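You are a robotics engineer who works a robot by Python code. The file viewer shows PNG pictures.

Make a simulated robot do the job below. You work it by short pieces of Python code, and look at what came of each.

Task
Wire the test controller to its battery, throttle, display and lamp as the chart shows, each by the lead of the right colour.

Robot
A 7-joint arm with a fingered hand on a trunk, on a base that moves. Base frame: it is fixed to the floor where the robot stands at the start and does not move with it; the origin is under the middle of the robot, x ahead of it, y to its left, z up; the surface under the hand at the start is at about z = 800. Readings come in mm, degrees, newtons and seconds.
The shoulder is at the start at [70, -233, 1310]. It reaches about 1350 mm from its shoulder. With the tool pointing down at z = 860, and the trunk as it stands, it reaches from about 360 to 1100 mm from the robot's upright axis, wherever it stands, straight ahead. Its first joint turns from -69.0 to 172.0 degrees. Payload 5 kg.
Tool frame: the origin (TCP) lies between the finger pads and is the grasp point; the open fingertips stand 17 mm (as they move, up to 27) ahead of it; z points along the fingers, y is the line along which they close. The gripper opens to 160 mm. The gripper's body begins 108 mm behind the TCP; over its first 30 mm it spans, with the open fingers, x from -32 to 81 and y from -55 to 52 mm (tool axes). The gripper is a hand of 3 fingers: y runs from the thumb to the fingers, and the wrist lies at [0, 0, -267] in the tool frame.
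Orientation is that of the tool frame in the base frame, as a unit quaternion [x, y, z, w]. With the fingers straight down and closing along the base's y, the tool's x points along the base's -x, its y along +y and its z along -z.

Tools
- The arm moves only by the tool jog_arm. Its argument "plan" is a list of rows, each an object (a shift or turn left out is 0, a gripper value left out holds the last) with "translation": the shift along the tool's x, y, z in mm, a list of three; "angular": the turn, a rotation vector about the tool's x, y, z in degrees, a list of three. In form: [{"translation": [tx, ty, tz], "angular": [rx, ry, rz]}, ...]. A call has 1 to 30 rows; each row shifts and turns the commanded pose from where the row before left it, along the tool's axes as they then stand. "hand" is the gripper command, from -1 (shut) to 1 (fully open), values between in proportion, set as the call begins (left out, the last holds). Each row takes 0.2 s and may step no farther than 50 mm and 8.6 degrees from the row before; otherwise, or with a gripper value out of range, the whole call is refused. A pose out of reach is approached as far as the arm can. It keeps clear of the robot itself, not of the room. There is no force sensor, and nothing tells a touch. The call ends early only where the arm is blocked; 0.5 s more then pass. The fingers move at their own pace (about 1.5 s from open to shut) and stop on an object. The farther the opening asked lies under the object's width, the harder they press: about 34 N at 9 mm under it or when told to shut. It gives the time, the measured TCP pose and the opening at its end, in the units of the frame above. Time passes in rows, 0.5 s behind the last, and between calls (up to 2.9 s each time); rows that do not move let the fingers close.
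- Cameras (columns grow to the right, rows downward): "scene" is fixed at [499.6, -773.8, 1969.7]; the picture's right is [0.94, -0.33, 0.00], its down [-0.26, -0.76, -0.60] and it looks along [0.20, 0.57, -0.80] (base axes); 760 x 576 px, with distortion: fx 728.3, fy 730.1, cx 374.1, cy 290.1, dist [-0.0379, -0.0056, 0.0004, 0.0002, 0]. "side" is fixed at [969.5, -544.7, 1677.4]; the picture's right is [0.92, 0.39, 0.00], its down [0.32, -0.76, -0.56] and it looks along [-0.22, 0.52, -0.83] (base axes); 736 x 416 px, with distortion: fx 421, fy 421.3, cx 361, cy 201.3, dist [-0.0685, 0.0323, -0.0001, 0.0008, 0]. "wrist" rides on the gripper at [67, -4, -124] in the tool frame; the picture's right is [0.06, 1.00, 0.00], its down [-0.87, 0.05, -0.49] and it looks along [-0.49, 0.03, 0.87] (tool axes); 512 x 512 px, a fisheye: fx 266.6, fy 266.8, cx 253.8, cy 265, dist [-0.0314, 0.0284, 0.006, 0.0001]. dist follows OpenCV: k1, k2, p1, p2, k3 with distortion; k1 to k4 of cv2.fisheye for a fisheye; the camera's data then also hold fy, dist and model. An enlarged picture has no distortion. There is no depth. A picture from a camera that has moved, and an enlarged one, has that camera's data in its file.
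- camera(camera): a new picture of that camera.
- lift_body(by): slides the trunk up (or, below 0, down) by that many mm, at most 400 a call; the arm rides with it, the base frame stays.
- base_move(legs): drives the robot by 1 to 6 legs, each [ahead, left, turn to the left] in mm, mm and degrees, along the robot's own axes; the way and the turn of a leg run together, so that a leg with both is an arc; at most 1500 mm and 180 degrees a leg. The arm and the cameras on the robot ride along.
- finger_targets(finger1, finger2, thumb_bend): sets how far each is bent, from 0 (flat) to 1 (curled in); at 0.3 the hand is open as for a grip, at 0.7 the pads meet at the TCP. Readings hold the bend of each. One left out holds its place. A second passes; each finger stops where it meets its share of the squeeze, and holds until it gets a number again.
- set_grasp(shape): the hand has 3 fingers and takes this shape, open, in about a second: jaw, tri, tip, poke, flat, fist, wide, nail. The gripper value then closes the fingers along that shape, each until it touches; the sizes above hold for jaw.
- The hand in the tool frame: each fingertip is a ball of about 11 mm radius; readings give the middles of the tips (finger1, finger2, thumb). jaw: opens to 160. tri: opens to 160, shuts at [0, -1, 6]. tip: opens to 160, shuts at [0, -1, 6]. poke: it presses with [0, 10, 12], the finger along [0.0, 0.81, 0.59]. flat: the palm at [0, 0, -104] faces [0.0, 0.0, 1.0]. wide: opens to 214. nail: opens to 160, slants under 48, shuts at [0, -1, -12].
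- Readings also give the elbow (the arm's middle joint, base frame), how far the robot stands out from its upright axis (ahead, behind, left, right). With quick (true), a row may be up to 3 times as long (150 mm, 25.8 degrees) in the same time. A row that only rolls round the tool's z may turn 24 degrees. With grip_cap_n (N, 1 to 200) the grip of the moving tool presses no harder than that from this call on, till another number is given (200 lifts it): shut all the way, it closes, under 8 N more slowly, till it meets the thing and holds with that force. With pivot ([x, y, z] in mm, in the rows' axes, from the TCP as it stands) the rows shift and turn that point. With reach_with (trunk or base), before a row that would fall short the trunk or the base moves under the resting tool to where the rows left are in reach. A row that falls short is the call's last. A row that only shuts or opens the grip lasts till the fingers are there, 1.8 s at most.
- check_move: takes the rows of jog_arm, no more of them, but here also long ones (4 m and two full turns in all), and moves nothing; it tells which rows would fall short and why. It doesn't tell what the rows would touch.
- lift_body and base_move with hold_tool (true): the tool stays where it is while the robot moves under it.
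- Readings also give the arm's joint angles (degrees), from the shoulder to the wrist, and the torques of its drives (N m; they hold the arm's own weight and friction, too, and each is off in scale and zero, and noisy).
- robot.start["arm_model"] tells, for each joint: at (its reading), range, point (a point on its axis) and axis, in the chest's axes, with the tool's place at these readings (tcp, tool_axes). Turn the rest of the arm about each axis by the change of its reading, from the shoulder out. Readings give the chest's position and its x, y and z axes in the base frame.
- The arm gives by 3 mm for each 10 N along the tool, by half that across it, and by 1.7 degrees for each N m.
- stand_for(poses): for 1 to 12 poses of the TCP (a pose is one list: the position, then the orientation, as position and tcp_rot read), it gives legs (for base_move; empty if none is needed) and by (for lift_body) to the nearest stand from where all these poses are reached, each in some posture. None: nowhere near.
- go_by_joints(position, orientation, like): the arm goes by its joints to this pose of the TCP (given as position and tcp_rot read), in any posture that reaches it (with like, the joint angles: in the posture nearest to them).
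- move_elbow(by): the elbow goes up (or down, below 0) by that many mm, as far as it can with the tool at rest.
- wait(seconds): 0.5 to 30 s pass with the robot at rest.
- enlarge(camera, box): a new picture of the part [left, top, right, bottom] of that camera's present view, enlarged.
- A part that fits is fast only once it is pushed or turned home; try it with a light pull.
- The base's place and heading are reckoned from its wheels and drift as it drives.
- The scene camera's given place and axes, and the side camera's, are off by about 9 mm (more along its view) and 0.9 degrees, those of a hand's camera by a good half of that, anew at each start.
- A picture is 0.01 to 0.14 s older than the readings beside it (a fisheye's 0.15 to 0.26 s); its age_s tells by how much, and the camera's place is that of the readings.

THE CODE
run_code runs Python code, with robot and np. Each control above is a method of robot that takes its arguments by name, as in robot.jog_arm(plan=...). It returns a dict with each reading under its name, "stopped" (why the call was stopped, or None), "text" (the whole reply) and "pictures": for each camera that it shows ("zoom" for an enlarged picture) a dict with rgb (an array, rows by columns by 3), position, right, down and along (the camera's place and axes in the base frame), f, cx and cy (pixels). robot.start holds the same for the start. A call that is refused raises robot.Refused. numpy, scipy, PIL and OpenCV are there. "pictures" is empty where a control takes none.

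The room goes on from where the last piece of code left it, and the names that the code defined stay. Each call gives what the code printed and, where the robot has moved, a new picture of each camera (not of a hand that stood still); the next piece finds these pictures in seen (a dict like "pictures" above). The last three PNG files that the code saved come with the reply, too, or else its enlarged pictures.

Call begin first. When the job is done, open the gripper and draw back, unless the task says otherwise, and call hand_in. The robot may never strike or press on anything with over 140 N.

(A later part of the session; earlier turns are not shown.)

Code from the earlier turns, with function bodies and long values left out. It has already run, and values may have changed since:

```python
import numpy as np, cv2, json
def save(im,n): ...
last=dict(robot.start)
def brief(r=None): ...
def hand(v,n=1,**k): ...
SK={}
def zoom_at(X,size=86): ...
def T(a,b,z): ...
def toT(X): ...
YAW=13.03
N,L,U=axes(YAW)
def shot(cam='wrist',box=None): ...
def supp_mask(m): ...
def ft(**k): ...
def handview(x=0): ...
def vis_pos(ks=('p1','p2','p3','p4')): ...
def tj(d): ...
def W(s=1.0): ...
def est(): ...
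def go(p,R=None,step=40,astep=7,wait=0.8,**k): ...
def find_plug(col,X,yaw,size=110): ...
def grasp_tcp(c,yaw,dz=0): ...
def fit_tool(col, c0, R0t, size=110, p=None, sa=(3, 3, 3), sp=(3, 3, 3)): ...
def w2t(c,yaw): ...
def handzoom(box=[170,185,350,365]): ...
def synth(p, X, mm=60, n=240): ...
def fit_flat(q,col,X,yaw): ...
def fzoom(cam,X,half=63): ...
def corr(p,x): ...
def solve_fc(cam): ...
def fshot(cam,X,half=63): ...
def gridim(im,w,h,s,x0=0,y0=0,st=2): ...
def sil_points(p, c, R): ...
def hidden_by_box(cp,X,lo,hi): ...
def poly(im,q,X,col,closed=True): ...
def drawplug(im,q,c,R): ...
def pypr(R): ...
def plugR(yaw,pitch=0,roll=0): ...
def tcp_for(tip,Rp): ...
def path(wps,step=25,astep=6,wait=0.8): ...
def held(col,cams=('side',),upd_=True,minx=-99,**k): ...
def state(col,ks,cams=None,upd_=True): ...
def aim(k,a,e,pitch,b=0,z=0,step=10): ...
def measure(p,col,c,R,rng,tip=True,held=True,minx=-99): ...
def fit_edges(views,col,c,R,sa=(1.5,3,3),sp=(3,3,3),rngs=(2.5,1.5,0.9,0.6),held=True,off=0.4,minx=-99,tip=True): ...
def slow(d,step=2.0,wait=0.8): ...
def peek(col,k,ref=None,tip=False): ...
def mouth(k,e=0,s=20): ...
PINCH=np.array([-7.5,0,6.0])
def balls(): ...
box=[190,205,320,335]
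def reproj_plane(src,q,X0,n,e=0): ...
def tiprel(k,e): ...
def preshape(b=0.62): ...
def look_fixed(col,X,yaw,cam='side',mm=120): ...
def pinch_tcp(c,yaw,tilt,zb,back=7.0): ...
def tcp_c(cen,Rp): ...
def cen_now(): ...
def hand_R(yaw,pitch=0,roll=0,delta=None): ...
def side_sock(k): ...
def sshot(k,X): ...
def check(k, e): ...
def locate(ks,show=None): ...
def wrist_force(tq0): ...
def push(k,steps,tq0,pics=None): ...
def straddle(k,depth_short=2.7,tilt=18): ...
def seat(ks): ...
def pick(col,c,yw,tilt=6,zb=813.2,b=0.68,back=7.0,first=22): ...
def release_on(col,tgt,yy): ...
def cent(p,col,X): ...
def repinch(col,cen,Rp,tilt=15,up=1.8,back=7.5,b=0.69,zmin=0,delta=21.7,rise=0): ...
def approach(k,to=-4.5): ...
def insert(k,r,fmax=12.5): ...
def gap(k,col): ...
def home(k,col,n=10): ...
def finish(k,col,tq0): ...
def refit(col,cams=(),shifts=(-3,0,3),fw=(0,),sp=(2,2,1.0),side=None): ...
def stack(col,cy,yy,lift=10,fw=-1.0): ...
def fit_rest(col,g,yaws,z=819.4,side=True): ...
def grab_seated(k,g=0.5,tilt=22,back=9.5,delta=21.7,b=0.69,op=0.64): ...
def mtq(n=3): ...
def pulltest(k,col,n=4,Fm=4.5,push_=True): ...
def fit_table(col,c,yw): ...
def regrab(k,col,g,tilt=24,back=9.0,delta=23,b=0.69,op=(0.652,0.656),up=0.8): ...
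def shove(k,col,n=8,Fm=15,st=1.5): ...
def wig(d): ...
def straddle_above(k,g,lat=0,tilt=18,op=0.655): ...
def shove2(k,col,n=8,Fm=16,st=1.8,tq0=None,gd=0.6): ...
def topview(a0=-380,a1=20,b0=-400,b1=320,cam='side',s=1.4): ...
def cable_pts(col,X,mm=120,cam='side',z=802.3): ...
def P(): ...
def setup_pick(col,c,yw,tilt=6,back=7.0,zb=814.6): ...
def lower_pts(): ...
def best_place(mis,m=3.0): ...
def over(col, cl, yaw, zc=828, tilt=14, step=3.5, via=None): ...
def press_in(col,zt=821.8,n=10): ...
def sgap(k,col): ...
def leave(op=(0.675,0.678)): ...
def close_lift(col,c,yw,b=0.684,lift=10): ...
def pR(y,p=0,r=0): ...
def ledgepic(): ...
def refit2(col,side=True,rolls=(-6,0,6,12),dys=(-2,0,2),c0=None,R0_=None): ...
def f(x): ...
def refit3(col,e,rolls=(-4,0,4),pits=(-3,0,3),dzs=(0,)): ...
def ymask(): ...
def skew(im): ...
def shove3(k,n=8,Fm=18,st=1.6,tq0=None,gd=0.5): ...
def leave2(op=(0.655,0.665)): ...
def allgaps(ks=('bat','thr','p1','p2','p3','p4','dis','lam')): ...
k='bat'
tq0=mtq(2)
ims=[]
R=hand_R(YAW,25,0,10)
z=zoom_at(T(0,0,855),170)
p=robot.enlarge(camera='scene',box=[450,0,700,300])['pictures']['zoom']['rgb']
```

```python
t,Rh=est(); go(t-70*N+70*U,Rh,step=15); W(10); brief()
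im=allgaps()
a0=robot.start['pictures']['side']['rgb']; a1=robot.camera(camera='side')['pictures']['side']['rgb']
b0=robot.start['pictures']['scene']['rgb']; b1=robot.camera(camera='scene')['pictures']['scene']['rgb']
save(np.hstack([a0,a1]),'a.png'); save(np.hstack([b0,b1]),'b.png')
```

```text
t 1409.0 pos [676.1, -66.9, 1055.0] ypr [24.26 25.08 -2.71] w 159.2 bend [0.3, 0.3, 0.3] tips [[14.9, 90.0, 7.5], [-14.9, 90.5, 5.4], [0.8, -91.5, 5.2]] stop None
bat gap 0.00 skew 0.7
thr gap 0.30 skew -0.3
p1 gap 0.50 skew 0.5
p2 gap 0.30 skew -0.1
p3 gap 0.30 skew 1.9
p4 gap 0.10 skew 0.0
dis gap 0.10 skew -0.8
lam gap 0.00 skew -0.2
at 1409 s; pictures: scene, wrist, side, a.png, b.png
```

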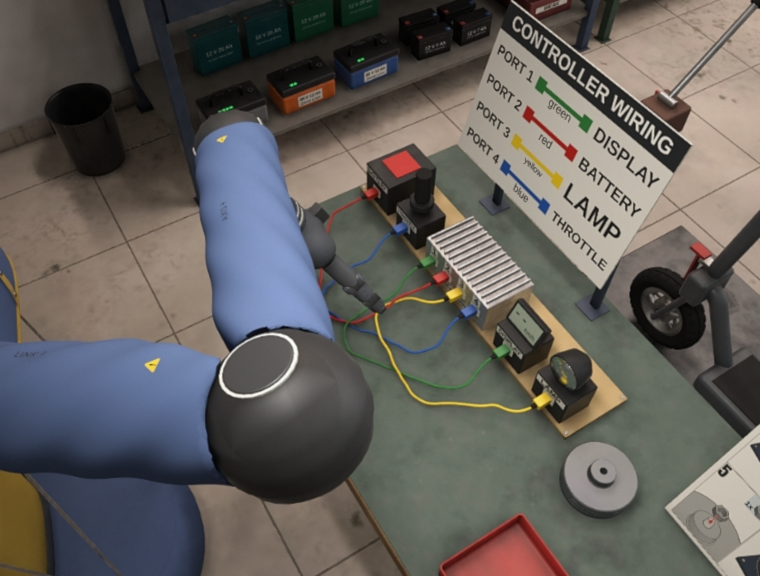

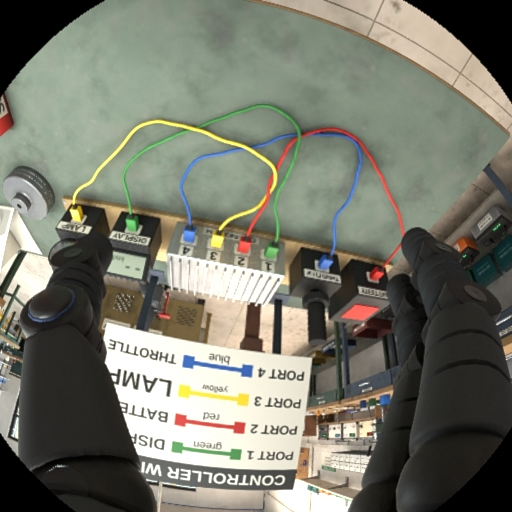

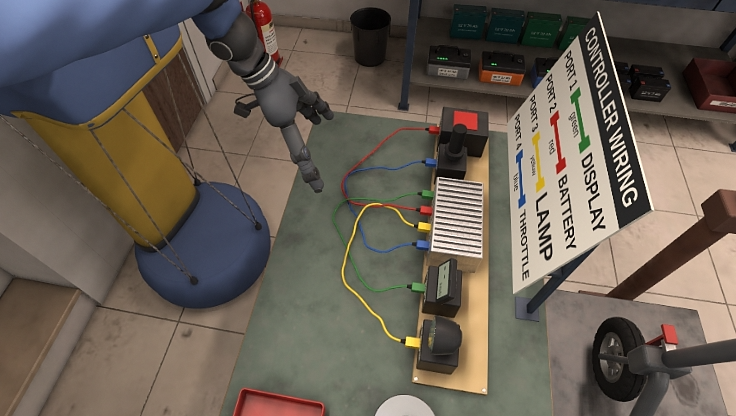

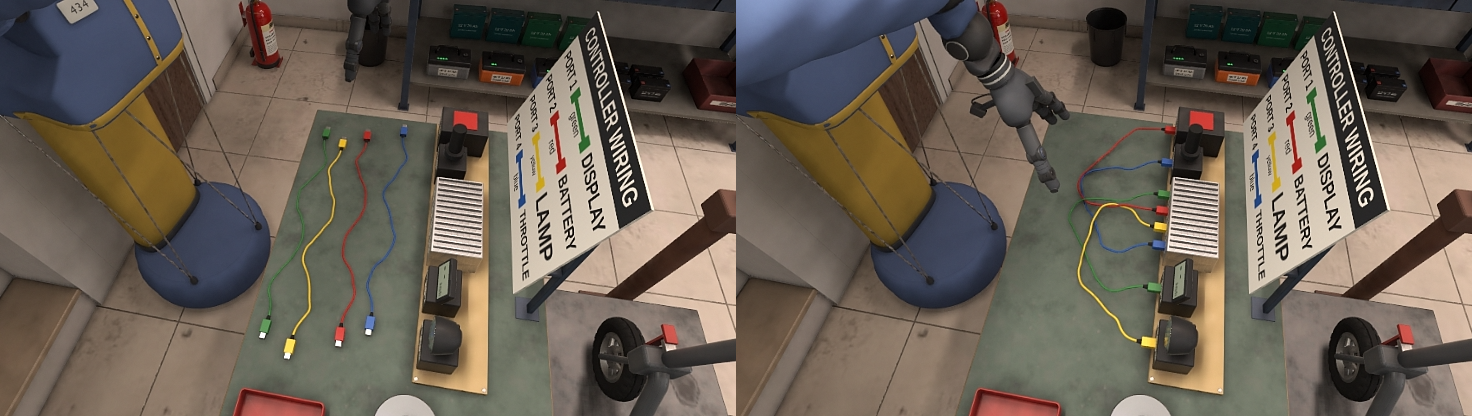

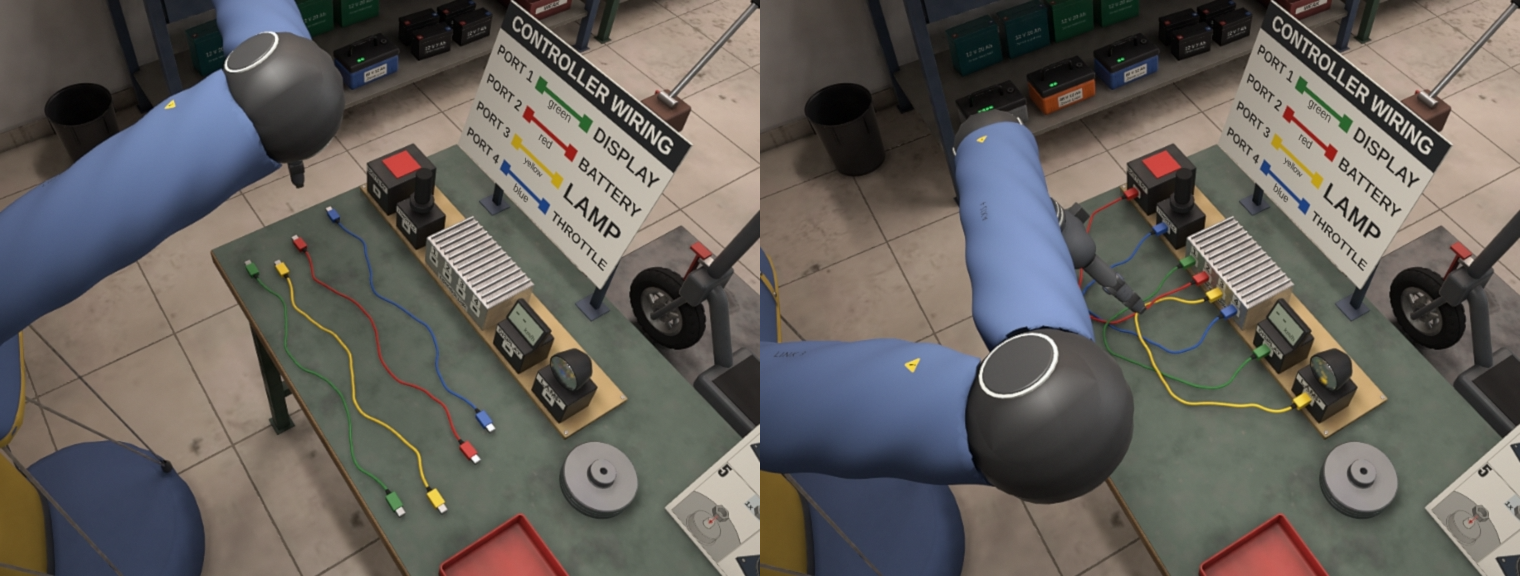

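Request:
hand_in()

```text
Handed in.
```

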